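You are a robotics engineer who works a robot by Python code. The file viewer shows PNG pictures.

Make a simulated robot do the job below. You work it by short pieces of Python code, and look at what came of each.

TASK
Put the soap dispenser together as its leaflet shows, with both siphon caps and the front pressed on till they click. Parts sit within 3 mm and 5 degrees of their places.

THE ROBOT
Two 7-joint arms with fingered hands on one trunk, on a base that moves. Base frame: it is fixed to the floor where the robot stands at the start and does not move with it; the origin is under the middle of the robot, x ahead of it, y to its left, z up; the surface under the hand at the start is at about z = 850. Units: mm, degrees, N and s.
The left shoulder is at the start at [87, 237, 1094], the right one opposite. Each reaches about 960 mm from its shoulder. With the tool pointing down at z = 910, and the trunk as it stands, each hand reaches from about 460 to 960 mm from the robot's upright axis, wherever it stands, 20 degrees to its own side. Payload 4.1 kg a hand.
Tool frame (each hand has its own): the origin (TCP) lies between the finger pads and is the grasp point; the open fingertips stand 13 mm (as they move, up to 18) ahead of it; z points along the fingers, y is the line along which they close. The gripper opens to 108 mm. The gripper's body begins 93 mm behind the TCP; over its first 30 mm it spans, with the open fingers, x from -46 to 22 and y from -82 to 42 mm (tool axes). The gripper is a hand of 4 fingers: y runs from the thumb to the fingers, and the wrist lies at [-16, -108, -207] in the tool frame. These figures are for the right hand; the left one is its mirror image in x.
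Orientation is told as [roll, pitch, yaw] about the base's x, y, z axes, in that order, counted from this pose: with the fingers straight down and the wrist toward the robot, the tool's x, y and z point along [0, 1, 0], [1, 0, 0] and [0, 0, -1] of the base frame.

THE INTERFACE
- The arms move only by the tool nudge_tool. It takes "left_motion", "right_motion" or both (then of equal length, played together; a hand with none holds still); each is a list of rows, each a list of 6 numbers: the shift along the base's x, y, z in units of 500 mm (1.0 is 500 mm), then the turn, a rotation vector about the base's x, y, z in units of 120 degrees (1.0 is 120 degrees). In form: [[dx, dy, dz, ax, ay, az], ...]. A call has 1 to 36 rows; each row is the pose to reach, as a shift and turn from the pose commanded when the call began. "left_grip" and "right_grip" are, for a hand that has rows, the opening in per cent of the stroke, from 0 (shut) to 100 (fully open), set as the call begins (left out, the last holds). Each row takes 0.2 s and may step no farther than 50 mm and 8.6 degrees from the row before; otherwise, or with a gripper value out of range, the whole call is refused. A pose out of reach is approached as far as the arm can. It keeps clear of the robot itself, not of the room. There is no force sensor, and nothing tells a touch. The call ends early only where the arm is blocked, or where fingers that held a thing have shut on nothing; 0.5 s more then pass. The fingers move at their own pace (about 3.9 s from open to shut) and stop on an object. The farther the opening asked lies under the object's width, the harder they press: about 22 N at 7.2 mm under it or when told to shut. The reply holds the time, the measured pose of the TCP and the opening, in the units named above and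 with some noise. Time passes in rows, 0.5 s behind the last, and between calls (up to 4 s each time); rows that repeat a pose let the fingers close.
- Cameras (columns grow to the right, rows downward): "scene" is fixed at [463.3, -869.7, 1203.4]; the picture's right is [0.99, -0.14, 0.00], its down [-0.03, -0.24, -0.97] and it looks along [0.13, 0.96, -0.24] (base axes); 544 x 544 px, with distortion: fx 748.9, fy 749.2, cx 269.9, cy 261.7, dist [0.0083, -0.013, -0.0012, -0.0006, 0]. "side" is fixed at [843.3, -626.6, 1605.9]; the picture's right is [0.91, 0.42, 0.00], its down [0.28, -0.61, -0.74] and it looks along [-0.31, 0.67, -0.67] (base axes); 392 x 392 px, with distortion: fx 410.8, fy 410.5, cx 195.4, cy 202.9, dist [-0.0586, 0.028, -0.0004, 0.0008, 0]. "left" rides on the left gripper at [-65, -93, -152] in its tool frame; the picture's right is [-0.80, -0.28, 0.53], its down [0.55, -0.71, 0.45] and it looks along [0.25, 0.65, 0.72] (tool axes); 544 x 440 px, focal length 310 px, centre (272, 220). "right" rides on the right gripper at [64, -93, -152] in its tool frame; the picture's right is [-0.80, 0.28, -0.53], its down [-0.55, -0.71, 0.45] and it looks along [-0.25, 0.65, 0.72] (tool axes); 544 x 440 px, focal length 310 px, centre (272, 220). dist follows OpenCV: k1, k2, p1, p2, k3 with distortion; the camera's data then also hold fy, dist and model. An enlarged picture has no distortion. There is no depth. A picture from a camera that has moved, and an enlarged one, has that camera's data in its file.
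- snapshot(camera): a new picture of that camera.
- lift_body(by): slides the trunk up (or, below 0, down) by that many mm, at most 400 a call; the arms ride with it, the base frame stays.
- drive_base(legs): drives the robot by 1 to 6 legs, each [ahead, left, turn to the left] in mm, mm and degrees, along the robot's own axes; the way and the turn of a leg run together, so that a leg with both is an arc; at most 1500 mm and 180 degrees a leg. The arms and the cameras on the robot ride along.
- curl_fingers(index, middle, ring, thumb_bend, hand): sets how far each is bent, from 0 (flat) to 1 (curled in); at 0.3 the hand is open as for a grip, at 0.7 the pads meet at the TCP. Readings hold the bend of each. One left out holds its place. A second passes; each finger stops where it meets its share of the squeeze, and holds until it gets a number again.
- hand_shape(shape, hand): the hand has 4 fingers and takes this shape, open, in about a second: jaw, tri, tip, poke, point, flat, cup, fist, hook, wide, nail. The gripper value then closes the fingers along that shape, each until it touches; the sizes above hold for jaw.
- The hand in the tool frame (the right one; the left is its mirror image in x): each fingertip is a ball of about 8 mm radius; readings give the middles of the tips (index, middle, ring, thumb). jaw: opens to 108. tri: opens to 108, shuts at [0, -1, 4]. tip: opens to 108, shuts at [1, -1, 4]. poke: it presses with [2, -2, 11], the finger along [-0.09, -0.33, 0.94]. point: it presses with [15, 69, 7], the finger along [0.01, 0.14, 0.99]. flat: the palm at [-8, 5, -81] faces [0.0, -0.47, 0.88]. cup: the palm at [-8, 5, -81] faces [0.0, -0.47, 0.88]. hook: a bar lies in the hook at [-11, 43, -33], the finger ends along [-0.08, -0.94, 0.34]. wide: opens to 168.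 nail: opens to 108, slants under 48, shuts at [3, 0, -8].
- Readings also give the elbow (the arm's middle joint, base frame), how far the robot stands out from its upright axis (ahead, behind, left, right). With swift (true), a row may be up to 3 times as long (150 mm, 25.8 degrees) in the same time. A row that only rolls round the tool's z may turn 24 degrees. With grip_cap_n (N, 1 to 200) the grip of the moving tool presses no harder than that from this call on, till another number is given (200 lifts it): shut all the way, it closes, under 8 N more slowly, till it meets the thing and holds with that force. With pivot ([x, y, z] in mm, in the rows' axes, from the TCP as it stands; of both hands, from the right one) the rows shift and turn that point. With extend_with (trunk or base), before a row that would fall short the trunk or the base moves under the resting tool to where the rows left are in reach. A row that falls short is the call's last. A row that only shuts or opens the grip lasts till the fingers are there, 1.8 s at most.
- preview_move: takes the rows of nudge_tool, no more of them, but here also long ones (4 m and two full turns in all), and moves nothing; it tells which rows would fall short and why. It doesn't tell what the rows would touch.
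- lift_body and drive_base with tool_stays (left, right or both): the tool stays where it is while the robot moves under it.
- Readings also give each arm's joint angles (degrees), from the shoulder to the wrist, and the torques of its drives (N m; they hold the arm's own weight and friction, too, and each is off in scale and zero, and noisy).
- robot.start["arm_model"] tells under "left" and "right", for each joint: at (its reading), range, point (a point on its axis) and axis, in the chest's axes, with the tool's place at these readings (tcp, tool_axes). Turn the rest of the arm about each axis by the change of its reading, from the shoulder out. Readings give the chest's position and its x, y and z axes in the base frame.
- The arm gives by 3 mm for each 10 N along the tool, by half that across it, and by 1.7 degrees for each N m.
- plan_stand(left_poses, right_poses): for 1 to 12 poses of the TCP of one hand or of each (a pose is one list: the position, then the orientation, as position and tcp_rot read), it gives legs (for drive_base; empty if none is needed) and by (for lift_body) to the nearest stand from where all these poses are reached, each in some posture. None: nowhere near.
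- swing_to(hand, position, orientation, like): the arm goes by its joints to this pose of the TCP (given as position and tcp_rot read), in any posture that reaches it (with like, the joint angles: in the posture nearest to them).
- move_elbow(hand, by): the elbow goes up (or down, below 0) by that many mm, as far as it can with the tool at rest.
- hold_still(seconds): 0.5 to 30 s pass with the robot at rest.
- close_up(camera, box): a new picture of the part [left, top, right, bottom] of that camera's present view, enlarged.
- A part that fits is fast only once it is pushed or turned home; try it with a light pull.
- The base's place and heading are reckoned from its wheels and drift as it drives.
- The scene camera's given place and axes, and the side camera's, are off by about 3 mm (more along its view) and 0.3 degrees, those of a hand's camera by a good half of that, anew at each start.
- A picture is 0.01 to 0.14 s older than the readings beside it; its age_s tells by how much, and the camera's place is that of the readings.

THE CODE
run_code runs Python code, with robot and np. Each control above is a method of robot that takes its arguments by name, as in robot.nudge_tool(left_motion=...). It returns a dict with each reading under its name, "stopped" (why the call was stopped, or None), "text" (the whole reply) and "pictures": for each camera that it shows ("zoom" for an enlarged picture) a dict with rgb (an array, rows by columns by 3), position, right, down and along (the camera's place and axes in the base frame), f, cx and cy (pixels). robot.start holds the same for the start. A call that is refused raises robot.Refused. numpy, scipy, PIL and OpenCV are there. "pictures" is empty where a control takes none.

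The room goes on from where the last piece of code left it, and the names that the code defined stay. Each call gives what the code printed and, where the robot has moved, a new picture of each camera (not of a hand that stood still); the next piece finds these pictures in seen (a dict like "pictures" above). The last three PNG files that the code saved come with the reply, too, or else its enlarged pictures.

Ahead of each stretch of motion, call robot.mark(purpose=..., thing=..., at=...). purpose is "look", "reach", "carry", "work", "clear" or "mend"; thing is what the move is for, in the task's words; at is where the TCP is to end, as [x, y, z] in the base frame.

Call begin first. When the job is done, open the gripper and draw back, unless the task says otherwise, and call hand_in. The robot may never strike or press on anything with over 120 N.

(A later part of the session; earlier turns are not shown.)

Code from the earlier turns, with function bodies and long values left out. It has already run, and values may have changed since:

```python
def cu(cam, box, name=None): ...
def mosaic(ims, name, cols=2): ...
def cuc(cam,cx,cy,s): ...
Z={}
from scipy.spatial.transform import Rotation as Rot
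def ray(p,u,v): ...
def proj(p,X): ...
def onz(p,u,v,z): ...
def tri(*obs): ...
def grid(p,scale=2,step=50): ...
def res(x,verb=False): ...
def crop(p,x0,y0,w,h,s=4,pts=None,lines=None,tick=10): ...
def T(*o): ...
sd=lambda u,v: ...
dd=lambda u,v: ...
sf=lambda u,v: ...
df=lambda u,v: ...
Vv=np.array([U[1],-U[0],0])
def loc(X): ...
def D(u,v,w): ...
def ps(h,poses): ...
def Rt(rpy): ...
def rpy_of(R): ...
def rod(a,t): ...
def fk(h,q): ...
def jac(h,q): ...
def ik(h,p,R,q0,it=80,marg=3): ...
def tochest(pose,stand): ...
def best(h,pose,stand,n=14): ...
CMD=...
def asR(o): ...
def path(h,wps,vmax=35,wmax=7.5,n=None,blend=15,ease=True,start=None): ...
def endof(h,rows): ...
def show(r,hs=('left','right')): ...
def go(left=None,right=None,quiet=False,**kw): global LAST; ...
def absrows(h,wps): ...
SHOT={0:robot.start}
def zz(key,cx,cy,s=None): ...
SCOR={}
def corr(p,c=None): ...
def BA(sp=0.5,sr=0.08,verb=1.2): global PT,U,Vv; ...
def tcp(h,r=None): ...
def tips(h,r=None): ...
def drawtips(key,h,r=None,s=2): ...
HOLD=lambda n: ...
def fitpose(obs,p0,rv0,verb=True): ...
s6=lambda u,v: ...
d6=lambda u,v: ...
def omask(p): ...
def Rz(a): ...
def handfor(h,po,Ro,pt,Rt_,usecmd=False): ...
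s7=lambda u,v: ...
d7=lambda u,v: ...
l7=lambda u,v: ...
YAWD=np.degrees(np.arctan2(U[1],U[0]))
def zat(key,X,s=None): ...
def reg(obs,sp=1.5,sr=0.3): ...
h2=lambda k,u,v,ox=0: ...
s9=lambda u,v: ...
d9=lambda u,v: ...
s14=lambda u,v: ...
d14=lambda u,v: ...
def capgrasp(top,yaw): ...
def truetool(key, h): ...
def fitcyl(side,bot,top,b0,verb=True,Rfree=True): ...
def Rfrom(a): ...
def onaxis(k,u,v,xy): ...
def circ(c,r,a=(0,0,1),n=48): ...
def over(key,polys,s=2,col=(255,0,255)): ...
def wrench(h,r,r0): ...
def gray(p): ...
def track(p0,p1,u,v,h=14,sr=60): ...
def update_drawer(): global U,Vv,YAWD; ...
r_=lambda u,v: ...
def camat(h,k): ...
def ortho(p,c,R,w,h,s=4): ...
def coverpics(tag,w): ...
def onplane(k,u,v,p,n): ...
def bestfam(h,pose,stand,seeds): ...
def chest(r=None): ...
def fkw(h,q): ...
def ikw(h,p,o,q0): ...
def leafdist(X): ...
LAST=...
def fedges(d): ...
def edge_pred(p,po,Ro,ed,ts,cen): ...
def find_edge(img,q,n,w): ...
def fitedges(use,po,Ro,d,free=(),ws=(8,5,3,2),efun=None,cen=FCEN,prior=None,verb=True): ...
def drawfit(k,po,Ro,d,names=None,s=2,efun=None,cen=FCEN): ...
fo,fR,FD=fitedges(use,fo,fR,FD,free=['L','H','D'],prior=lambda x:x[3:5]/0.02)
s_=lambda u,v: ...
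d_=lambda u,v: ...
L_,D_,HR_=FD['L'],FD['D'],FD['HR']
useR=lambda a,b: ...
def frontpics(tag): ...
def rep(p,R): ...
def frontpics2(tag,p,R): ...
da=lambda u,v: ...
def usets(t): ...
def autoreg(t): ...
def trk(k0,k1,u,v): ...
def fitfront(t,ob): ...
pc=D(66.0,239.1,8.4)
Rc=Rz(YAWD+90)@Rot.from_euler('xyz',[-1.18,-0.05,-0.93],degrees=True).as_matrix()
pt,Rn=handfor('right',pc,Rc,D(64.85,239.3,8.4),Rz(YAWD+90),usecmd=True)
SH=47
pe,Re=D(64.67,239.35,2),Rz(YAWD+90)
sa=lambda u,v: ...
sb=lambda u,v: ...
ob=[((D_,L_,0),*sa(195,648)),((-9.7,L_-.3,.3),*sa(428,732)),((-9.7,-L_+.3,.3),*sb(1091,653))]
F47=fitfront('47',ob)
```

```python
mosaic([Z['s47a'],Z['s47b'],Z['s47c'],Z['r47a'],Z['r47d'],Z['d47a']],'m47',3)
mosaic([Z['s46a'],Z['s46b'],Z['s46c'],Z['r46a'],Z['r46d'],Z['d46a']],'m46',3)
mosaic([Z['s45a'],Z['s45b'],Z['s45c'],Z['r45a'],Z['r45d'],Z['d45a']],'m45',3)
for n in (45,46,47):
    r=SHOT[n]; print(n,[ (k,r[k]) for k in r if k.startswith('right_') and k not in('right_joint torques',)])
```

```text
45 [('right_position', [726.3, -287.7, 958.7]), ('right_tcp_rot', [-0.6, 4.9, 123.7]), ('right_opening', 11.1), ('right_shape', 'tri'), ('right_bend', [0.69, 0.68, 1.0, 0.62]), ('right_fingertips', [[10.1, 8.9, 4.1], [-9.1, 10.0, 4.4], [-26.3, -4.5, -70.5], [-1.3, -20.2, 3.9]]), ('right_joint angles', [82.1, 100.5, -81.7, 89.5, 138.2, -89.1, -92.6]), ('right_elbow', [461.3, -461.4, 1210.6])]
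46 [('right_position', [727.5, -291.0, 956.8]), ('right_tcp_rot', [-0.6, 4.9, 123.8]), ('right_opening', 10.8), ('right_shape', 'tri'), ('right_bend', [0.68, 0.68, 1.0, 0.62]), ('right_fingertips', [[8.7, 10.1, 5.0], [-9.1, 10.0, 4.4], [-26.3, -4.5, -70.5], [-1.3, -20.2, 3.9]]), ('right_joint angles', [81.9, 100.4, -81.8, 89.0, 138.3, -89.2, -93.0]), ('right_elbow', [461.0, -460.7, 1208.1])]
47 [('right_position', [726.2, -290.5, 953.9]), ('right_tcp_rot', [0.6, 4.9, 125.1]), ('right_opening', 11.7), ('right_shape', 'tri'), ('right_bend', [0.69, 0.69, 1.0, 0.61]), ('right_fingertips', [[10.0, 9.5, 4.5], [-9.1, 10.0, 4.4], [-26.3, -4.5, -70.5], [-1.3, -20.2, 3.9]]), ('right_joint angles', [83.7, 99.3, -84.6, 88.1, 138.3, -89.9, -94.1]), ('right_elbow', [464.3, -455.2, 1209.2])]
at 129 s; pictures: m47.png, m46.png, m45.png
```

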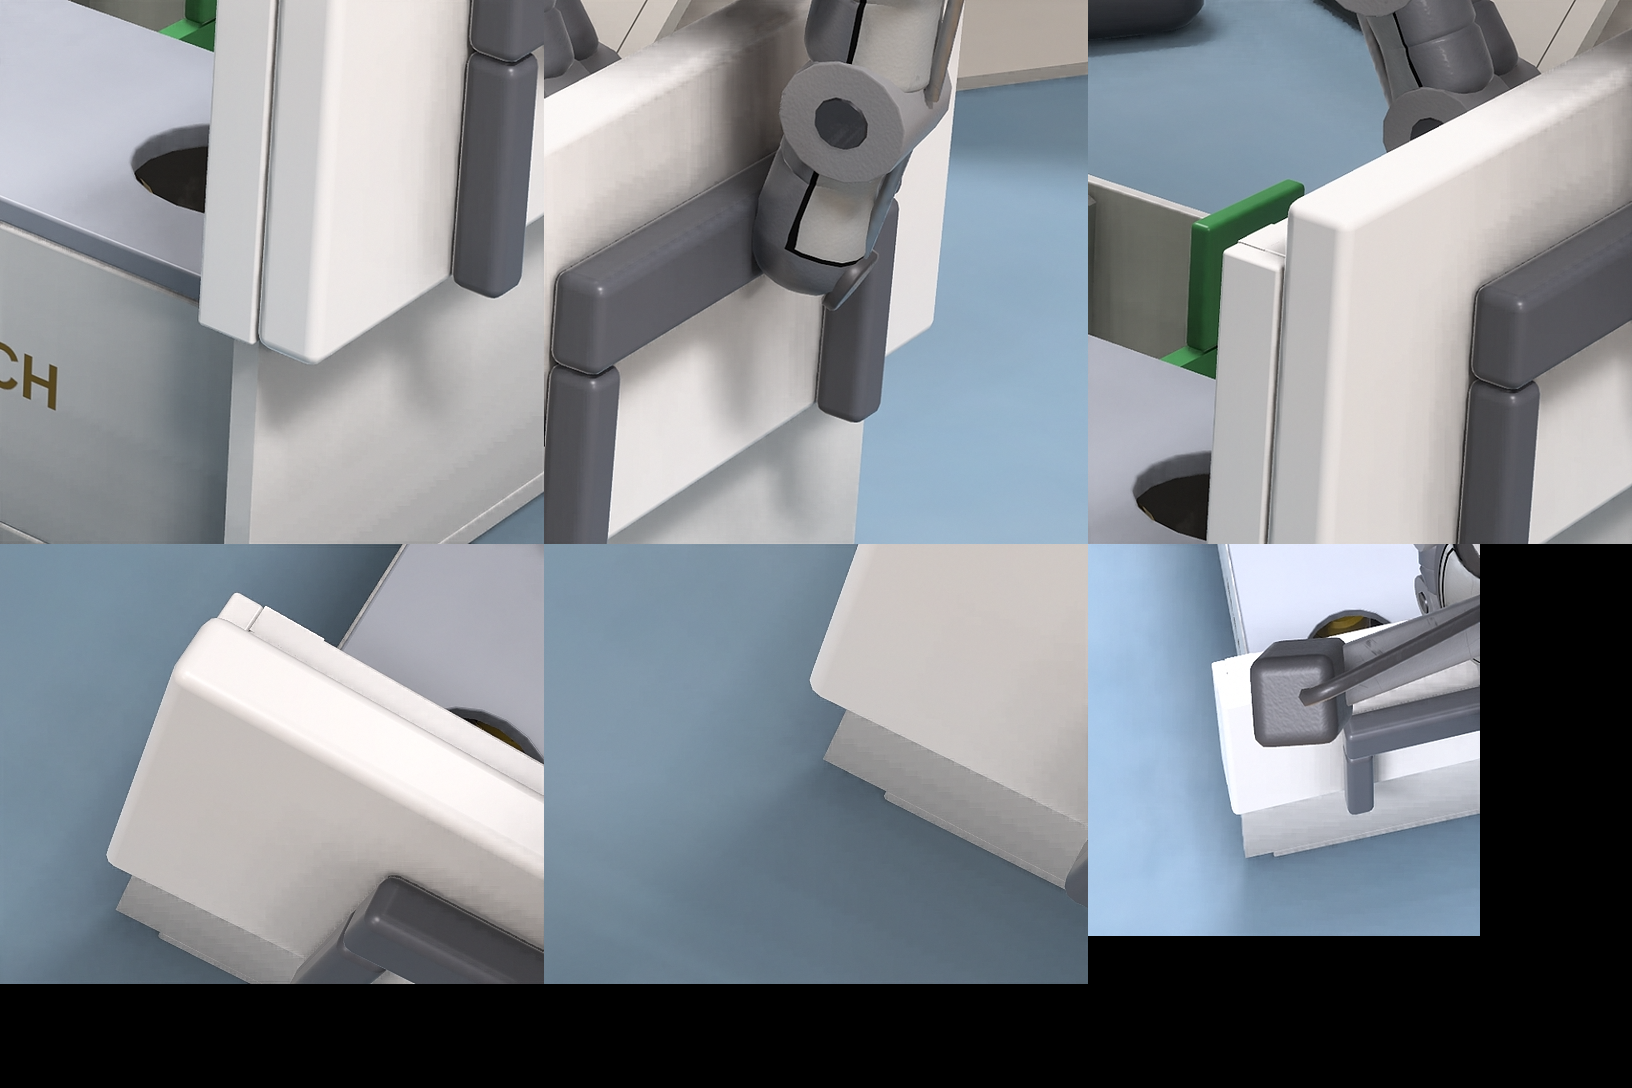

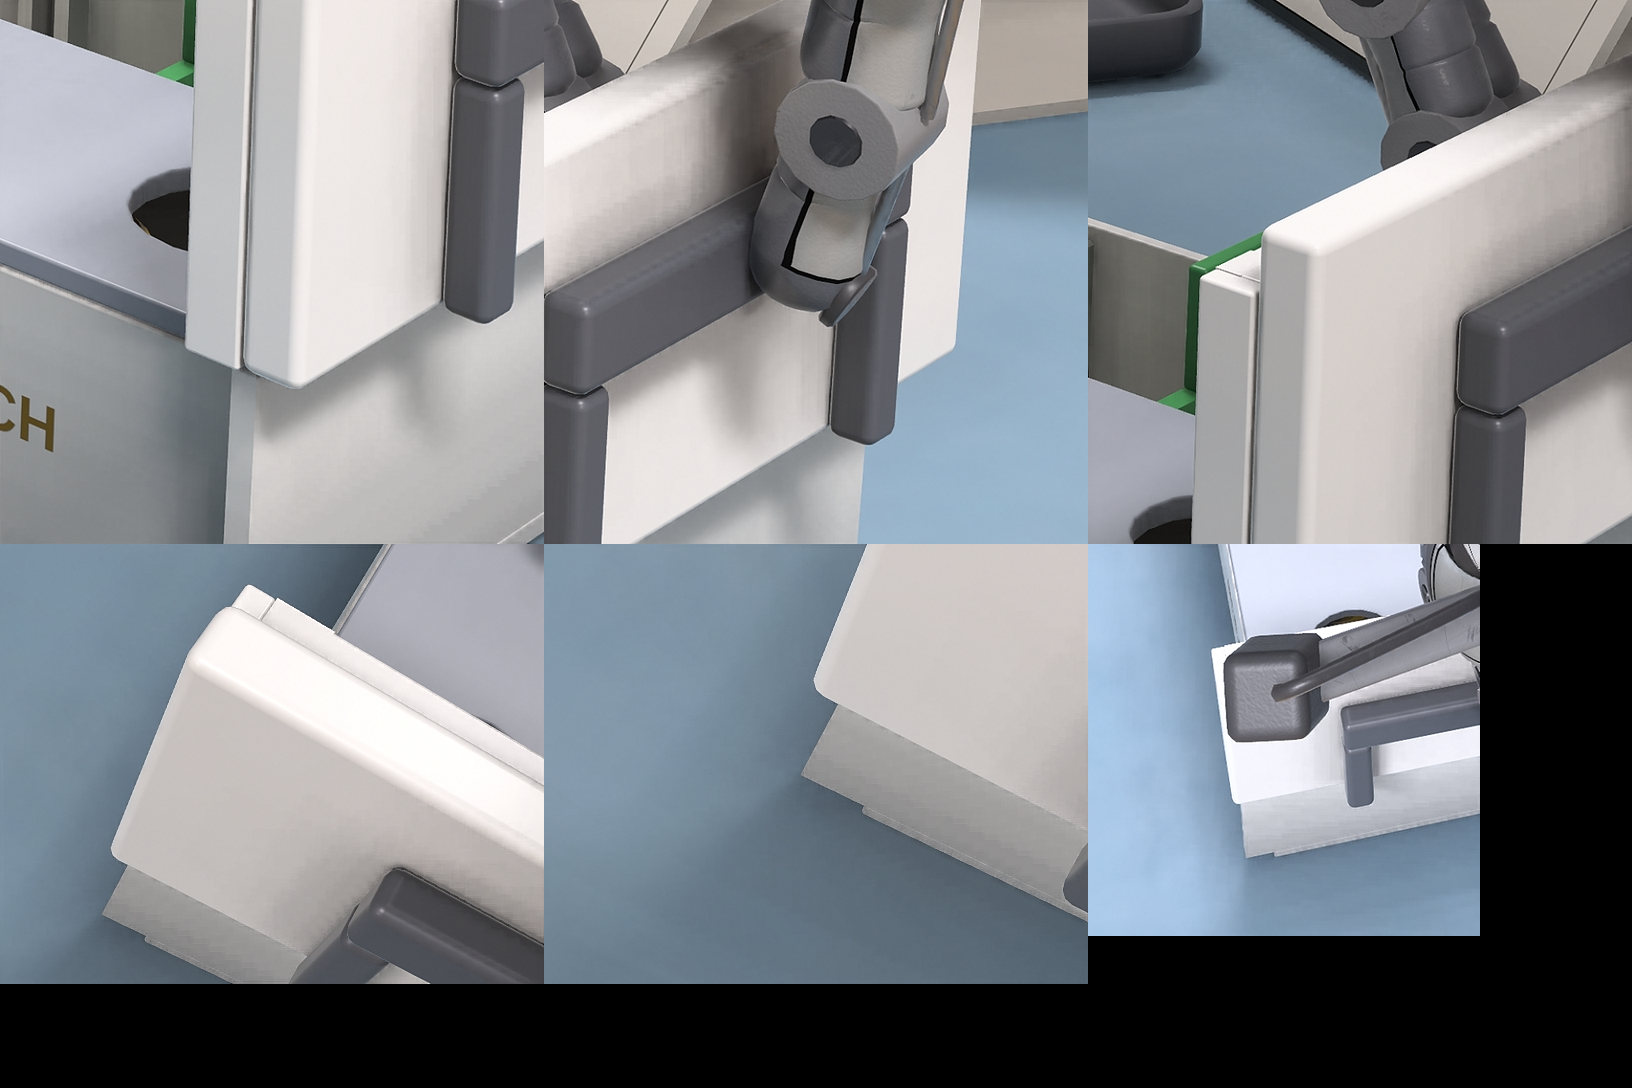

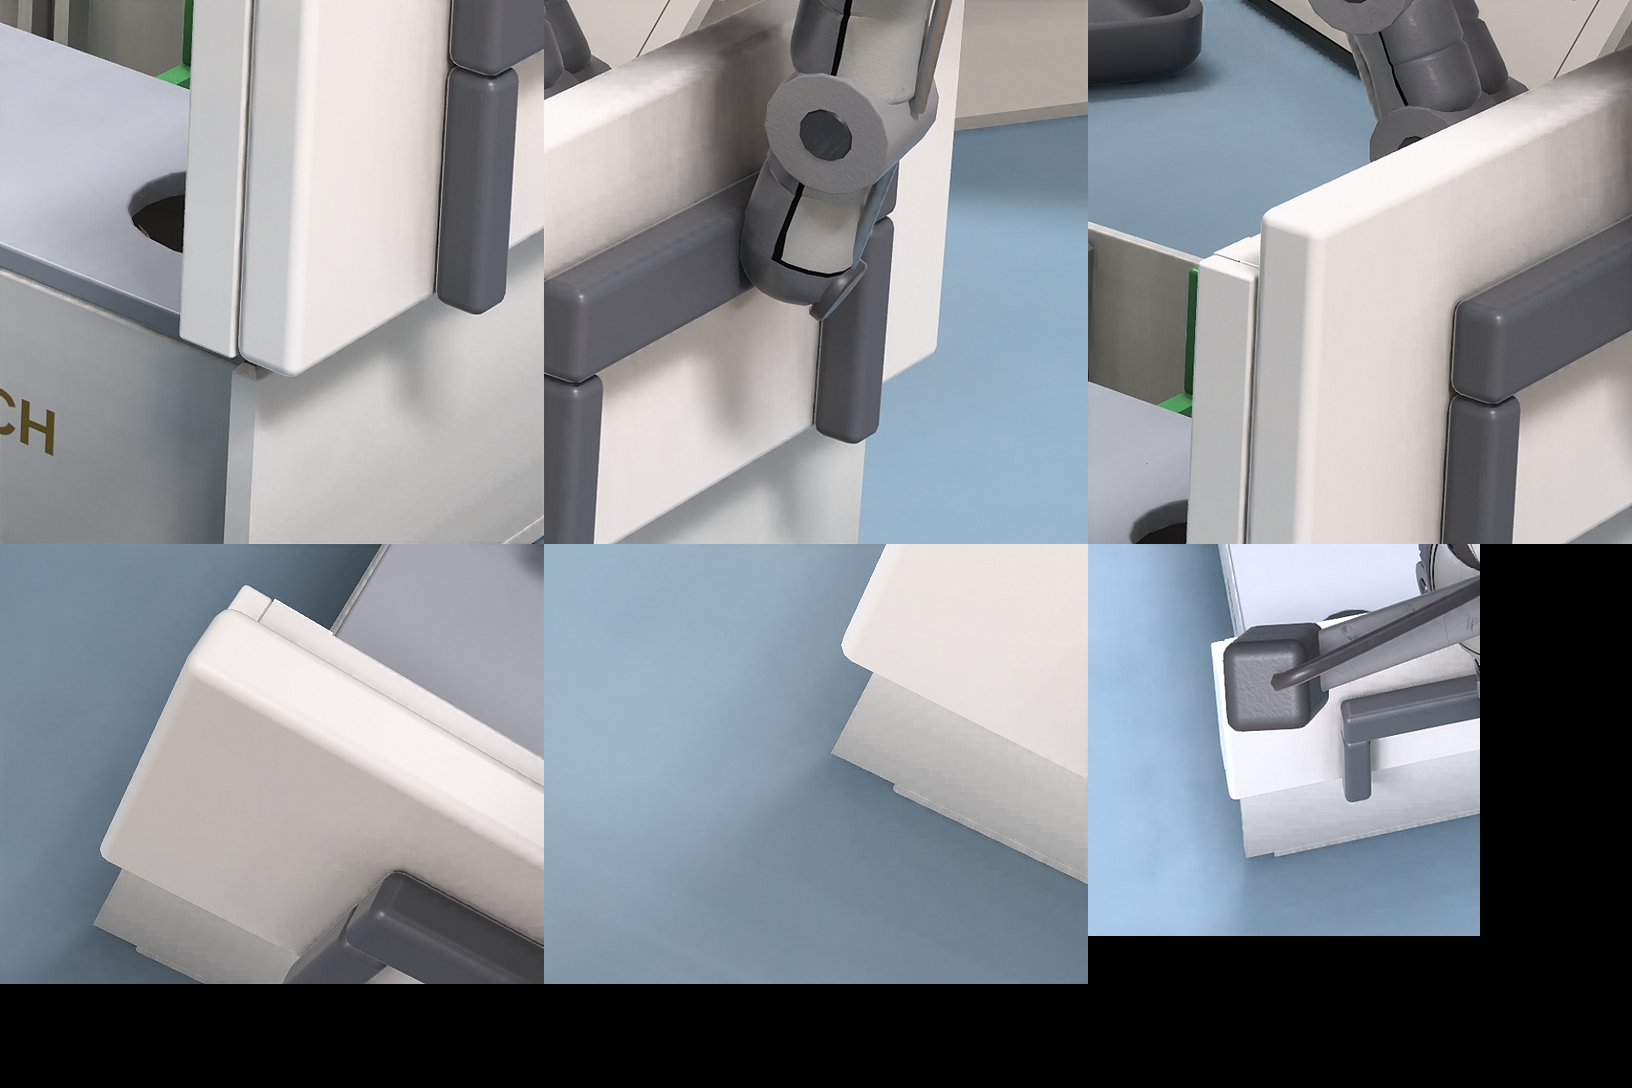

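```python
def avgpose(A,B):
    p=(A[0]+B[0])/2;R=Rot.from_matrix(np.array([A[1],B[1]])).mean().as_matrix();return p,R
po,Ro=avgpose(F47[1],F47[2]);rep(po,Ro)
pm,Rm=tcp('right');print(pm,rpy_of(Rm),CMD['right'][0],rpy_of(CMD['right'][1]))
Rtar=Rz(YAWD+90)@Rot.from_euler('xyz',[-0.3,-0.5,0],degrees=True).as_matrix()
ph,Rh=handfor('right',po,Ro,D(64.7,239.35,7.8),Rtar,usecmd=False)
ph2,_=handfor('right',po,Ro,D(64.7,239.35,7.8),Rtar,usecmd=True)
print(ph,ph2,rpy_of(Rh)); print(loc(ph),loc(ph2),loc(pm),loc(CMD['right'][0]))
print(wrench('right',SHOT[47],SHOT[46]))
```

```text
origin [ 65.17 238.9    6.37] ends [-13.07 240.61   5.72] [143.4  237.19   7.01] top [ 64.63 240.1   74.85] eul [-0.47 -0.99  1.26]
[ 726.2 -290.5  953.9] [  0.6   4.9 125.1] [ 726.99 -290.83  949.05] [  0.56   4.96 125.03]
[ 726.01 -290.92  955.34] [ 726.81 -291.31  950.49] [  0.71   5.46 123.79]
[ 71.78 242.13  52.5 ] [ 72.18 242.92  47.65] [ 72.18 241.91  51.06] [ 72.61 242.65  46.21]
[ 0.43  1.26 -5.52]
at 129 s; pictures: none, as the robot has not moved
```

```python
pt=D(72.0,242.55,53.2)
robot.mark(purpose='mend',thing='front',at=pt.tolist())
up=CMD['right'][0].copy();up[2]=pt[2]-0.5
r=go(right=path('right',[(up,None),(pt,Rh)],vmax=3,wmax=0.6,blend=0,ease=False))
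SH=48;SHOT[48]=r;SCOR[('right',48)]=SCOR[('right',47)]
print(wrench('right',r,SHOT[46]),r['right_fingertips'])
pe=D(64.7,239.35,7.8);Re=Rz(YAWD+90)
frontpics2('48',pe,Re)
autoreg('48')
mosaic([Z['s48a'],Z['s48b'],Z['s48c'],Z['r48a'],Z['r48d'],Z['r48b']],'m48',3)
```

```text
t 130.3 stopped None base [49.1, -0.4, 26.3] chest [50.2, 1.3, 1087.6]
right [725.7, -290.2, 956.9] [0.8, 5.3, 123.7] cmd [ 726.45 -291.12  956.04] [  0.71   5.46 123.79] open 10.7 tri
   tips [[10.0, 9.5, 4.5], [-9.1, 10.0, 4.4], [-26.3, -4.5, -70.5], [-1.3, -20.2, 3.9]] bend [0.69, 0.68, 1.0, 0.62]
   q [84.0, 100.0, -84.3, 89.2, 137.9, -89.4, -92.0] tau [12.36, 7.37, 9.88, -2.4, -0.51, 0.02, 0.0] elbow [463.1, -457.9, 1210.2]
[-0.21  0.67 -0.59] [[10.0, 9.5, 4.5], [-9.1, 10.0, 4.4], [-26.3, -4.5, -70.5], [-1.3, -20.2, 3.9]]
r48c [-17.86  12.99] 0.91; r48e [-13.22   9.13] 0.99; r48d [-20.12  20.13] 0.99; r48f [-10.17   2.67] 1.0; r48f [-7.34  2.11] 1.0; reg right 48 [-3.11 -3.68  0.45 -0.07 -0.02  0.35] res [-0.2 -0.4 -0.2  0.1  0.2  0.1  1.3  1.3 -0.9 -1.1]
at 130 s; pictures: scene, right, side, m48.png
```

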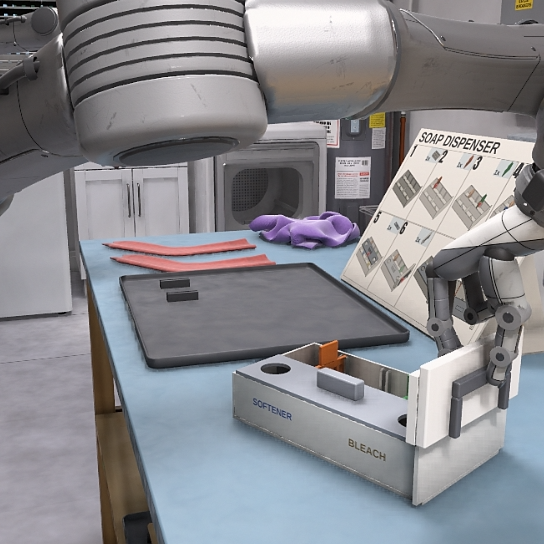

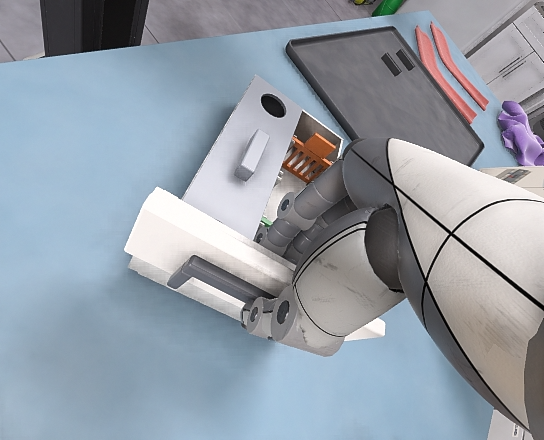

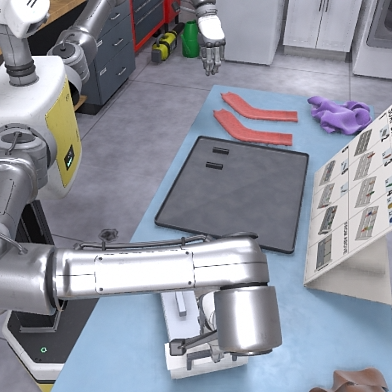

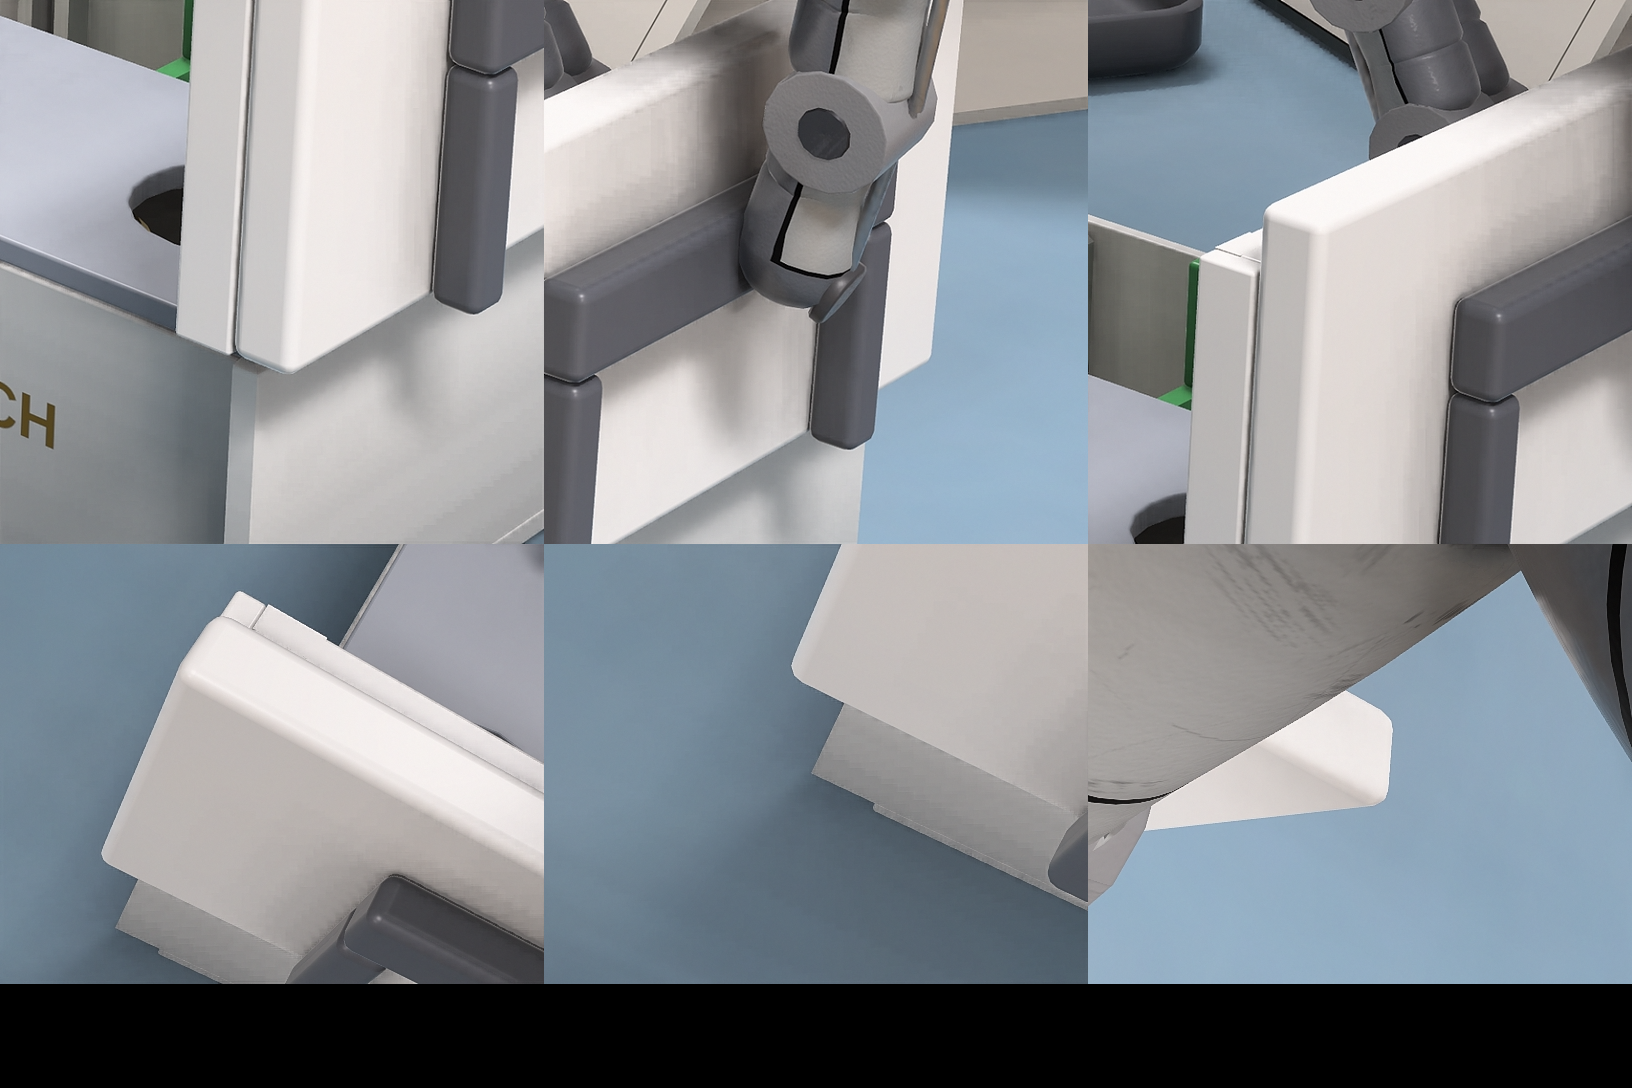

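```python
ob=[((D_,L_,0),'s48a',176.5,332),((-9.7,L_-.3,.3),'s48a',293,376),((-9.7,-L_+.3,.3),'s48b',931-544,359)]
F48=fitfront('48',ob)
po,Ro=avgpose(F48[1],F48[2]);rep(po,Ro)
mosaic([crop(Z['s48a'],160,290,160,130,5),crop(Z['s45a'],160,290,160,130,5),crop(Z['s46a'],160,290,160,130,5),crop(Z['s47a'],160,260,160,130,5)],'c48',2)
```

```text
r48a [-6.37  5.96] 1.0; r48a [1.45 3.56] 0.99; r48b [ 4.09 -3.58] 0.99; pose [ 716.98 -292.31  911.48    0.73   -0.48  127.4 ] res [ 0.1  0.2 -1.1  0.2 -0.7  2.  -0.7 -0.7 -0.1  1.   2.1  0.3]
origin [ 63.74 237.78   8.64] ends [-14.51 238.07   9.63] [141.98 237.48   7.64] top [ 64.61 238.35  77.13] eul [ 0.73 -0.48  0.21]
fit [ 716.37 -293.79  912.49    0.76    0.24  127.46] sd [0.11 0.22 0.12 0.05 0.08 0.03]
s48a vRP 15 0.4/0.9; s48a bRP 4 2.0/0.3; s48a botF 8 0.0/0.1; s48b vFN 12 -0.0/0.3; s48b botF 5 0.0/0.2; s48c vRP 10 -0.2/0.7; s48c topB 20 0.2/0.1; d48a vFP 4 -0.8/0.7; d48a ledge 4 -0.5/0.4
origin [ 62.36 238.59   9.65] ends [-15.89 238.96  10.69] [140.61 238.21   8.62] top [ 63.26 238.3   78.15] eul [0.76 0.24 0.28]
fit [ 716.97 -292.44  911.18    0.79   -0.28  127.3 ] sd [0.07 0.08 0.1  0.07 0.2  0.08]
r48a vFP 24 -0.0/0.2; r48a tEP 4 0.7/0.2; r48a ledge 4 0.3/1.2; r48b vFN 8 -0.2/0.2; r48b tEN 4 0.3/0.3; r48b topB 3 -1.7/0.3; r48d botF 5 0.0/0.1; r48d vFP 6 -0.0/0.1
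origin [ 63.66 237.87   8.34] ends [-14.59 238.02   9.42] [141.9  237.72   7.26] top [ 64.6  238.2   76.84] eul [ 0.79 -0.28  0.11]
origin [ 63.01 238.23   9.  ] ends [-15.24 238.49  10.05] [141.25 237.97   7.94] top [ 63.93 238.25  77.49] eul [ 0.77 -0.02  0.19]
at 130 s; pictures: c48.png
```

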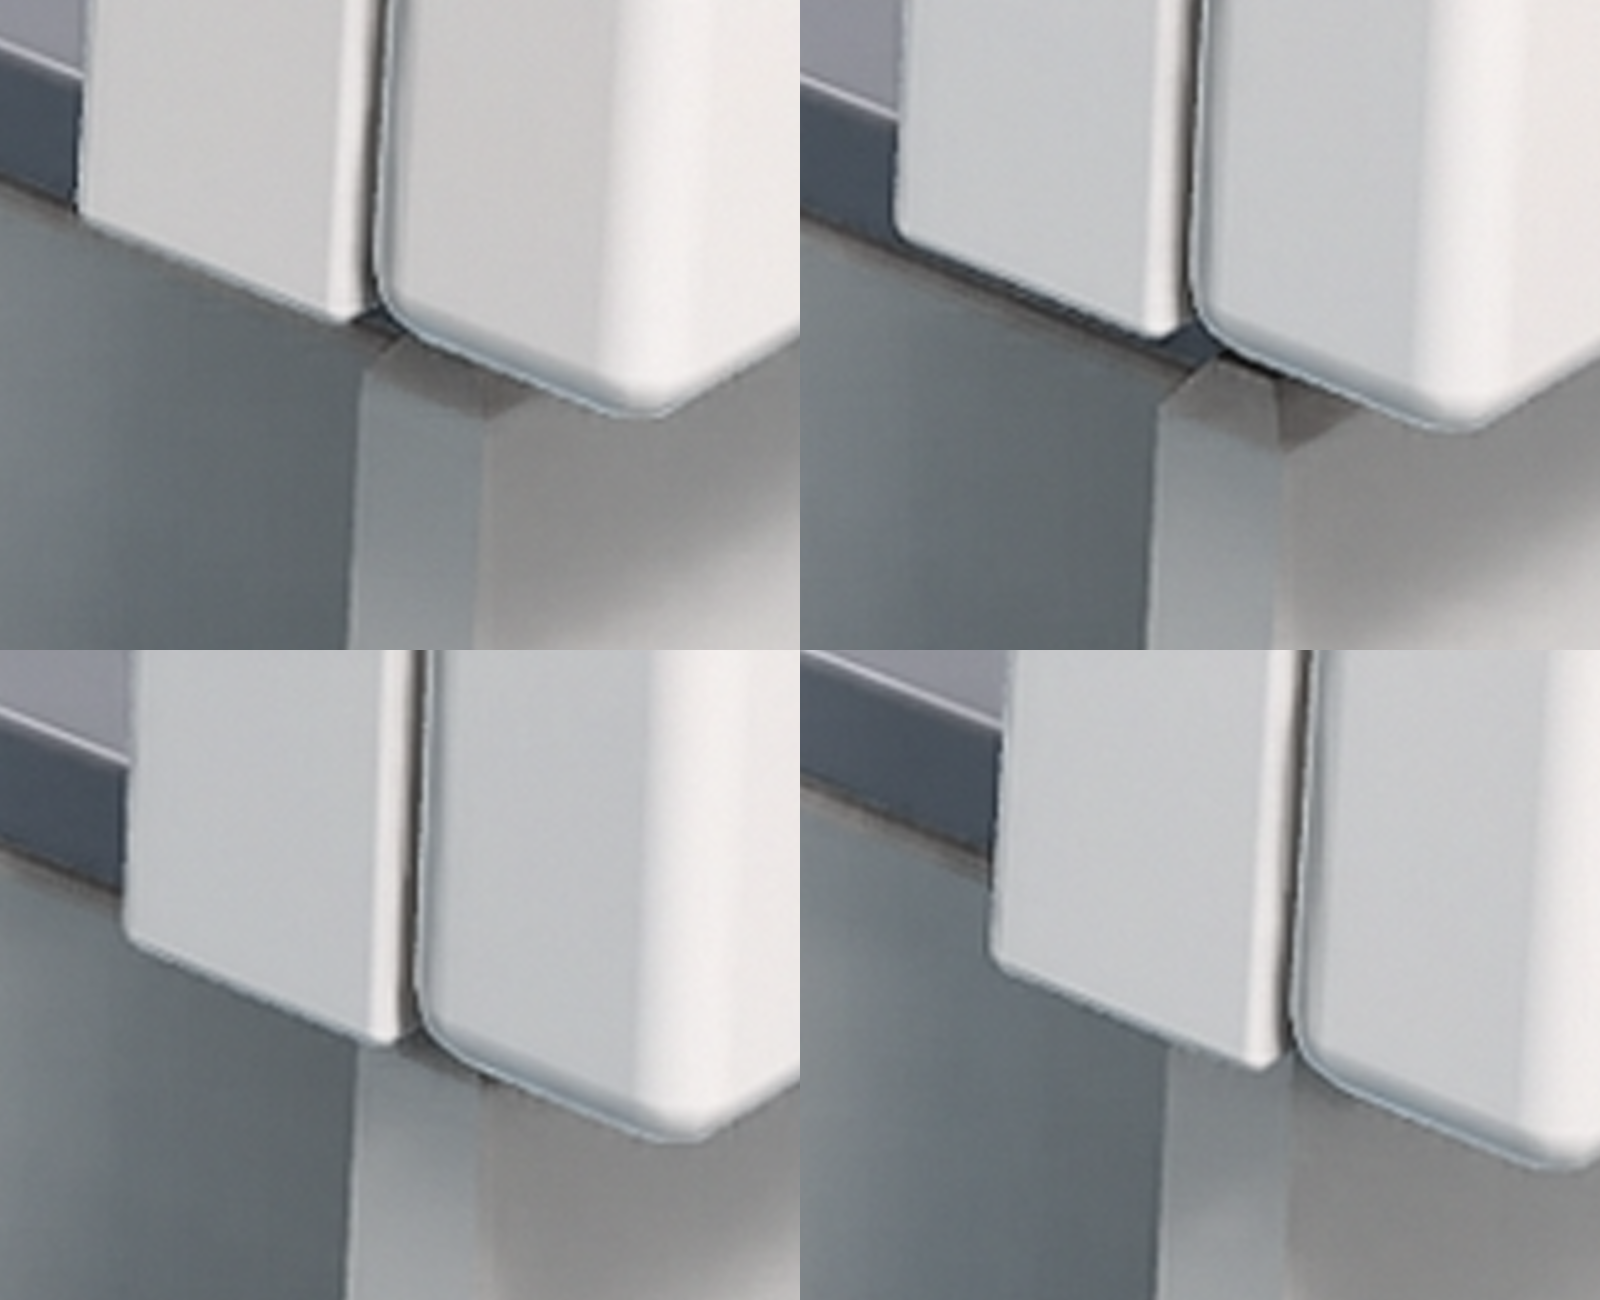

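```python
ph,Rh=handfor('right',po,Ro,D(64.7,239.35,6.3),Rz(YAWD+90),usecmd=True)
print(loc(ph),loc(CMD['right'][0]),rpy_of(Rh))
robot.mark(purpose='carry',thing='front',at=(ph-[0,0,24]).tolist())
mid=ph.copy();mid[2]=CMD['right'][0][2]-1
r=go(right=absrows('right',[(mid,Rh),(ph,Rh)]))
SH=49;SHOT[49]=r;SCOR[('right',49)]=SCOR[('right',48)]
print(wrench('right',r,SHOT[46]),wrench('right',r,SHOT[48]))
frontpics2('49',pe,Re)
autoreg('49')
ob=[((D_,L_,0),*trk('s48a','s49a',176.5,332)),((-9.7,L_-.3,.3),*trk('s48a','s49a',293,376)),((-9.7,-L_+.3,.3),*trk('s48b','s49b',931-544,359))]
F49=fitfront('49',ob)
po,Ro=avgpose(F49[1],F49[2]);rep(po,Ro)
mosaic([Z['s49a'],Z['s49b'],Z['s49c'],Z['r49a'],Z['r49d'],Z['r49b']],'m49',3)
```

```text
[ 73.08 243.68  50.62] [ 72.   242.55  53.2 ] [ -0.07   5.43 123.52]
t 131.2 stopped None base [49.1, -0.4, 26.3] chest [50.2, 1.3, 1087.6]
right [726.8, -290.9, 953.8] [0.1, 5.4, 123.7] cmd [ 727.99 -291.37  953.46] [ -0.07   5.43 123.52] open 11.4 tri
   tips [[10.0, 9.5, 4.5], [-9.1, 10.0, 4.4], [-26.3, -4.5, -70.5], [-1.3, -20.2, 3.9]] bend [0.69, 0.68, 1.0, 0.62]
   q [83.6, 100.0, -84.2, 88.9, 137.9, -88.8, -92.9] tau [13.45, 7.62, 9.97, -1.82, -0.6, 0.03, 0.09] elbow [461.9, -455.2, 1209.3]
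[-0.28  0.38  0.45] [-0.09 -0.29  1.04]
r49c [-8.9   9.95] 0.97; r49e [-6.86  9.01] 0.99; r49d [-8.63 10.81] 0.99; r49f [-6.96  7.62] 1.0; r49f [-5.46  7.77] 0.99; reg right 49 [-3.59 -3.06 -0.21  0.05 -0.03  0.37] res [-0.3 -0.4 -0.1  0.2  0.2  0.1  1.2  1.2 -0.9 -1.1]
s49a [19.81 23.57] 0.93; s49a [19.54 23.57] 1.0; s49b [17.94 10.66] 1.0; r49a [-5.46  4.32] 0.99; r49a [0.23 4.48] 0.99; r49b [ 4.97 -6.66] 0.99; pose [ 719.69 -293.18  909.06    0.11   -0.11  127.37] res [ 0.1  0.3 -0.6 -0.1 -0.5  1.6 -0.7 -0.6  0.3  0.7  1.5  0.2]
origin [ 65.37 240.11   6.21] ends [-12.88 240.36   6.37] [143.63 239.85   6.06] top [ 65.51 240.23  74.71] eul [ 0.11 -0.11  0.19]
fit [ 719.12 -294.56  909.98    0.14    0.62  127.42] sd [0.11 0.22 0.12 0.05 0.08 0.03]
s49a vRP 15 0.4/1.1; s49a bRP 4 2.2/0.3; s49a botF 8 -0.0/0.1; s49b vFN 12 -0.0/0.3; s49b botF 5 0.0/0.1; s49c vRP 10 -0.3/0.8; s49c topB 20 0.2/0.1; d49a vFP 4 -0.7/0.5; d49a ledge 4 -0.9/0.5
origin [ 64.08 240.87   7.13] ends [-14.17 241.19   7.32] [142.34 240.54   6.95] top [ 64.24 240.12  75.63] eul [0.14 0.62 0.24]
fit [ 719.76 -293.38  908.87    0.17    0.22  127.27] sd [0.07 0.08 0.09 0.06 0.21 0.09]
r49a vFP 24 -0.0/0.2; r49a tEP 4 0.6/0.3; r49a ledge 4 -0.2/1.3; r49b vFN 8 -0.0/0.2; r49b tEN 4 0.1/0.2; r49b topB 3 -2.1/1.6; r49d botF 5 0.0/0.1; r49d vFP 6 -0.1/0.1
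origin [ 65.31 240.31   6.03] ends [-12.95 240.43   6.26] [143.56 240.19   5.79] top [ 65.51 240.05  74.53] eul [0.17 0.22 0.09]
origin [ 64.7  240.59   6.58] ends [-13.56 240.81   6.79] [142.95 240.37   6.37] top [ 64.88 240.09  75.08] eul [0.15 0.42 0.16]
at 131 s; pictures: scene, side, m49.png
```

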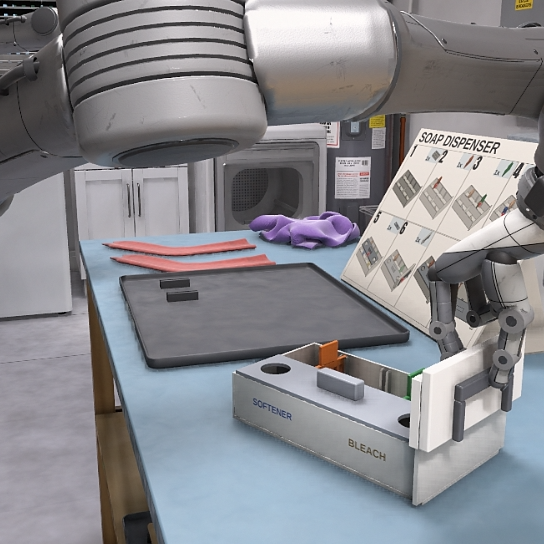

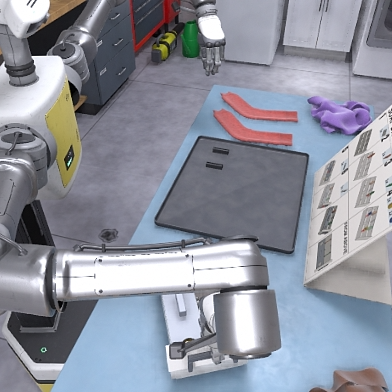

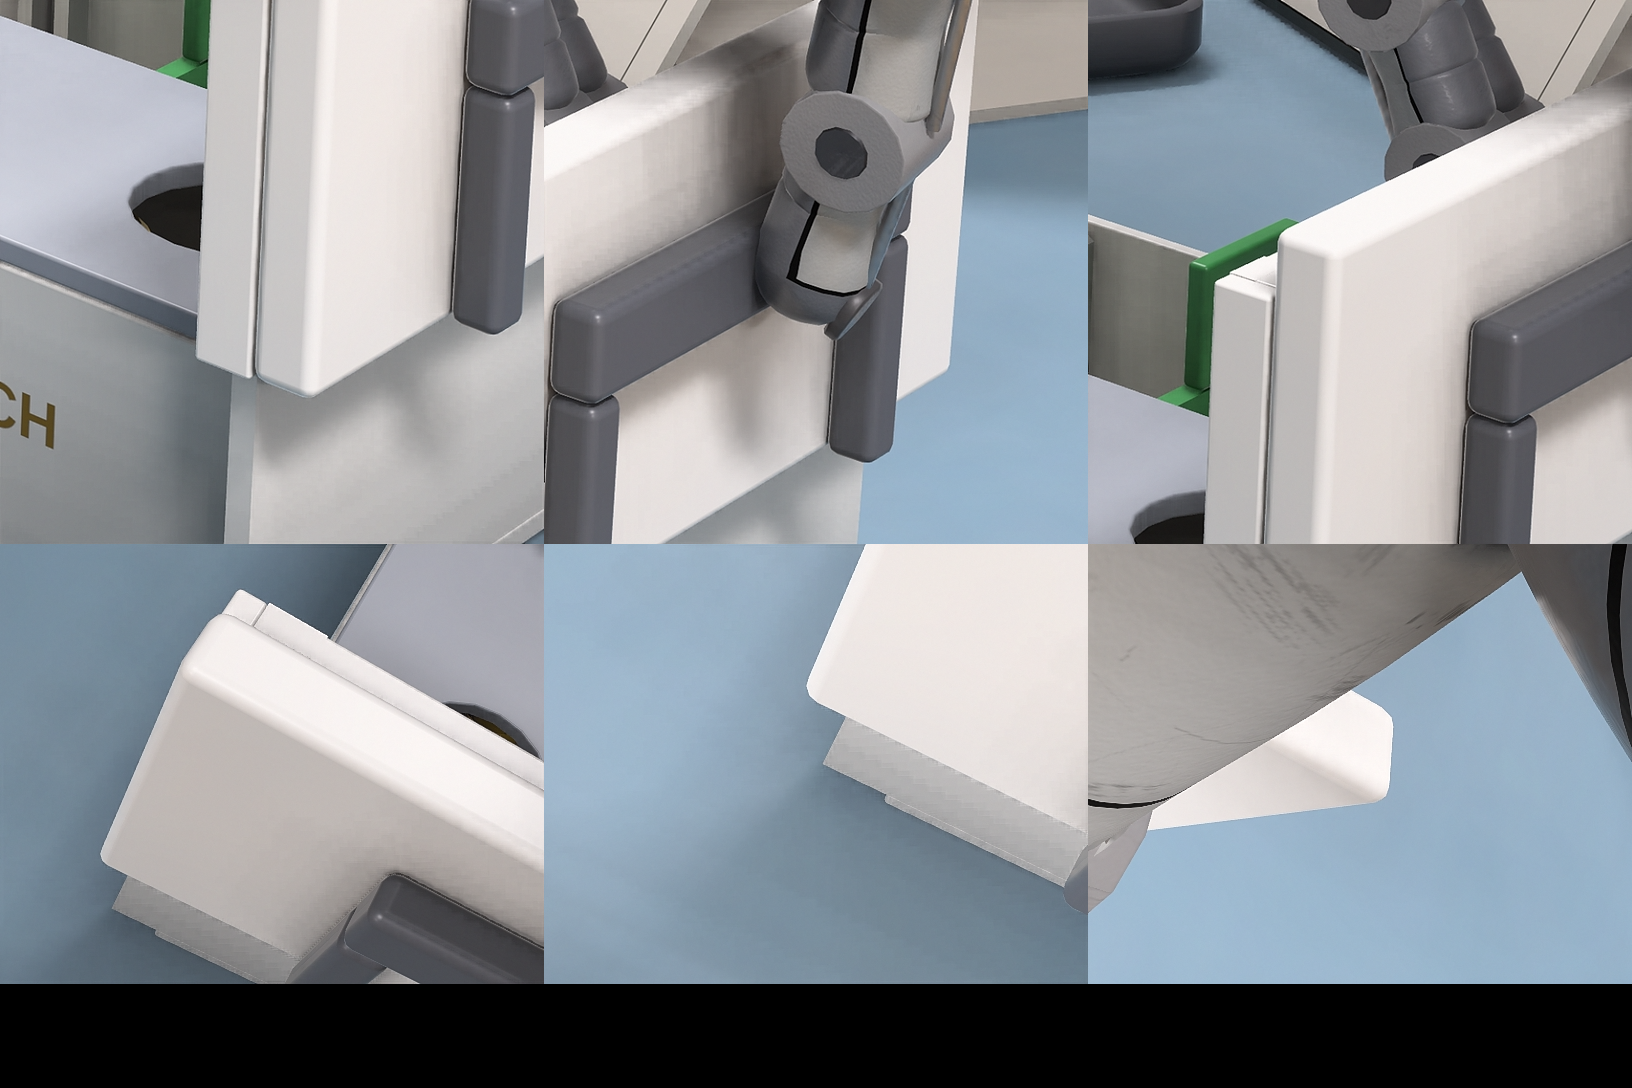

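```python
p0,R0_=CMD['right']
Rn=Rz(-0.12)@R0_
p1=p0-1.1*Vv
r=go(right=absrows('right',[(p1,Rn),(p1-[0,0,0.8],Rn),(p1-[0,0,2],Rn),(p1-[0,0,3.5],Rn),(p1-[0,0,5],Rn)]))
SH=50;SHOT[50]=r;SCOR[('right',50)]=SCOR[('right',49)]
print(wrench('right',r,SHOT[49]))
def measure(t,prev='48'):
    frontpics2(t,pe,Re)
    autoreg(t)
    ob=[((D_,L_,0),*trk('s48a','s%sa'%t,176.5,332)),((-9.7,L_-.3,.3),*trk('s48a','s%sa'%t,293,376)),((-9.7,-L_+.3,.3),*trk('s48b','s%sb'%t,931-544,359))]
    F=fitfront(t,ob)
    po,Ro=avgpose(F[1],F[2]);print('AVG');rep(po,Ro)
    mosaic([Z['s%sa'%t],Z['s%sb'%t],Z['s%sc'%t],Z['r%sa'%t],Z['r%sd'%t],Z['r%sb'%t]],'m'+t,3)
    return po,Ro
po,Ro=measure('50')
```

```text
t 132.7 stopped None base [49.1, -0.4, 26.3] chest [50.2, 1.4, 1087.6]
right [727.5, -290.8, 948.9] [0.1, 5.3, 123.6] cmd [ 727.33 -290.49  948.46] [ -0.07   5.43 123.4 ] open 10.4 tri
   tips [[10.0, 9.5, 4.5], [-9.1, 10.0, 4.4], [-26.3, -4.5, -70.5], [-1.3, -20.2, 3.9]] bend [0.69, 0.68, 1.0, 0.62]
   q [83.1, 99.9, -84.3, 89.1, 137.9, -88.3, -93.1] tau [13.53, 7.81, 9.93, -1.87, -0.64, 0.0, 0.02] elbow [462.0, -457.4, 1209.0]
[ 0.07 -0.2  -0.01]
r50c [-13.03   3.2 ] 0.95; r50e [-9.35  8.11] 0.96; r50d [-18.64  14.07] 0.99; r50f [-9.64  2.14] 1.0; r50f [-7.44  2.86] 1.0; reg right 50 [-4.51 -3.59  0.68 -0.03  0.15  0.34] res [-0.3 -0.2 -0.   0.   0.1  0.   1.3  1.1 -1.  -0.9]
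s50a [16.08 51.45] 0.93; s50a [16.13 53.08] 1.0; s50b [12.94 40.41] 1.0; r50a [-5.23  4.71] 1.0; r50a [0.05 2.24] 1.0; r50b [ 1.2  -3.94] 0.99; pose [ 719.46 -292.77  904.15    0.4    -0.44  127.42] res [ 0.2  0.8 -1.1  0.  -1.1  1.9 -0.3 -0.8 -0.3  0.9  2.3  0.6]
origin [ 65.44 239.64   1.31] ends [-12.81 239.96   1.85] [143.69 239.31   0.77] top [ 65.91 240.16  69.81] eul [ 0.4  -0.44  0.24]
fit [ 718.91 -294.09  905.09    0.45    0.13  127.49] sd [0.11 0.22 0.12 0.05 0.08 0.03]
s50a vRP 15 0.3/1.1; s50a bRP 4 2.4/0.3; s50a botF 8 -0.0/0.2; s50b vFN 12 -0.0/0.2; s50b botF 5 0.1/0.2; s50c vRP 10 -0.0/0.8; s50c topB 20 0.1/0.1; d50a vFP 4 -0.7/0.6; d50a ledge 4 -0.8/0.7
origin [ 64.2  240.36   2.25] ends [-14.05 240.77   2.87] [142.45 239.95   1.62] top [ 64.74 240.21  70.74] eul [0.45 0.13 0.3 ]
fit [ 719.41 -292.8   903.86    0.41   -0.32  127.36] sd [0.08 0.09 0.09 0.07 0.22 0.09]
r50a vFP 24 -0.1/0.2; r50a tEP 4 0.8/0.1; r50a ledge 4 0.4/1.3; r50b vFN 8 -0.2/0.2; r50b tEN 4 0.3/0.2; r50b topB 3 -1.9/0.3; r50d botF 5 0.1/0.1; r50d vFP 6 -0.0/0.2
origin [ 65.38 239.63   1.02] ends [-12.87 239.87   1.57] [143.63 239.39   0.47] top [ 65.87 240.02  69.52] eul [ 0.41 -0.32  0.17]
AVG
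origin [ 64.79 240.     1.63] ends [-13.46 240.32   2.22] [143.04 239.67   1.05] top [ 65.31 240.11  70.13] eul [ 0.43 -0.1   0.24]
at 133 s; pictures: scene, right, side, m50.png
```

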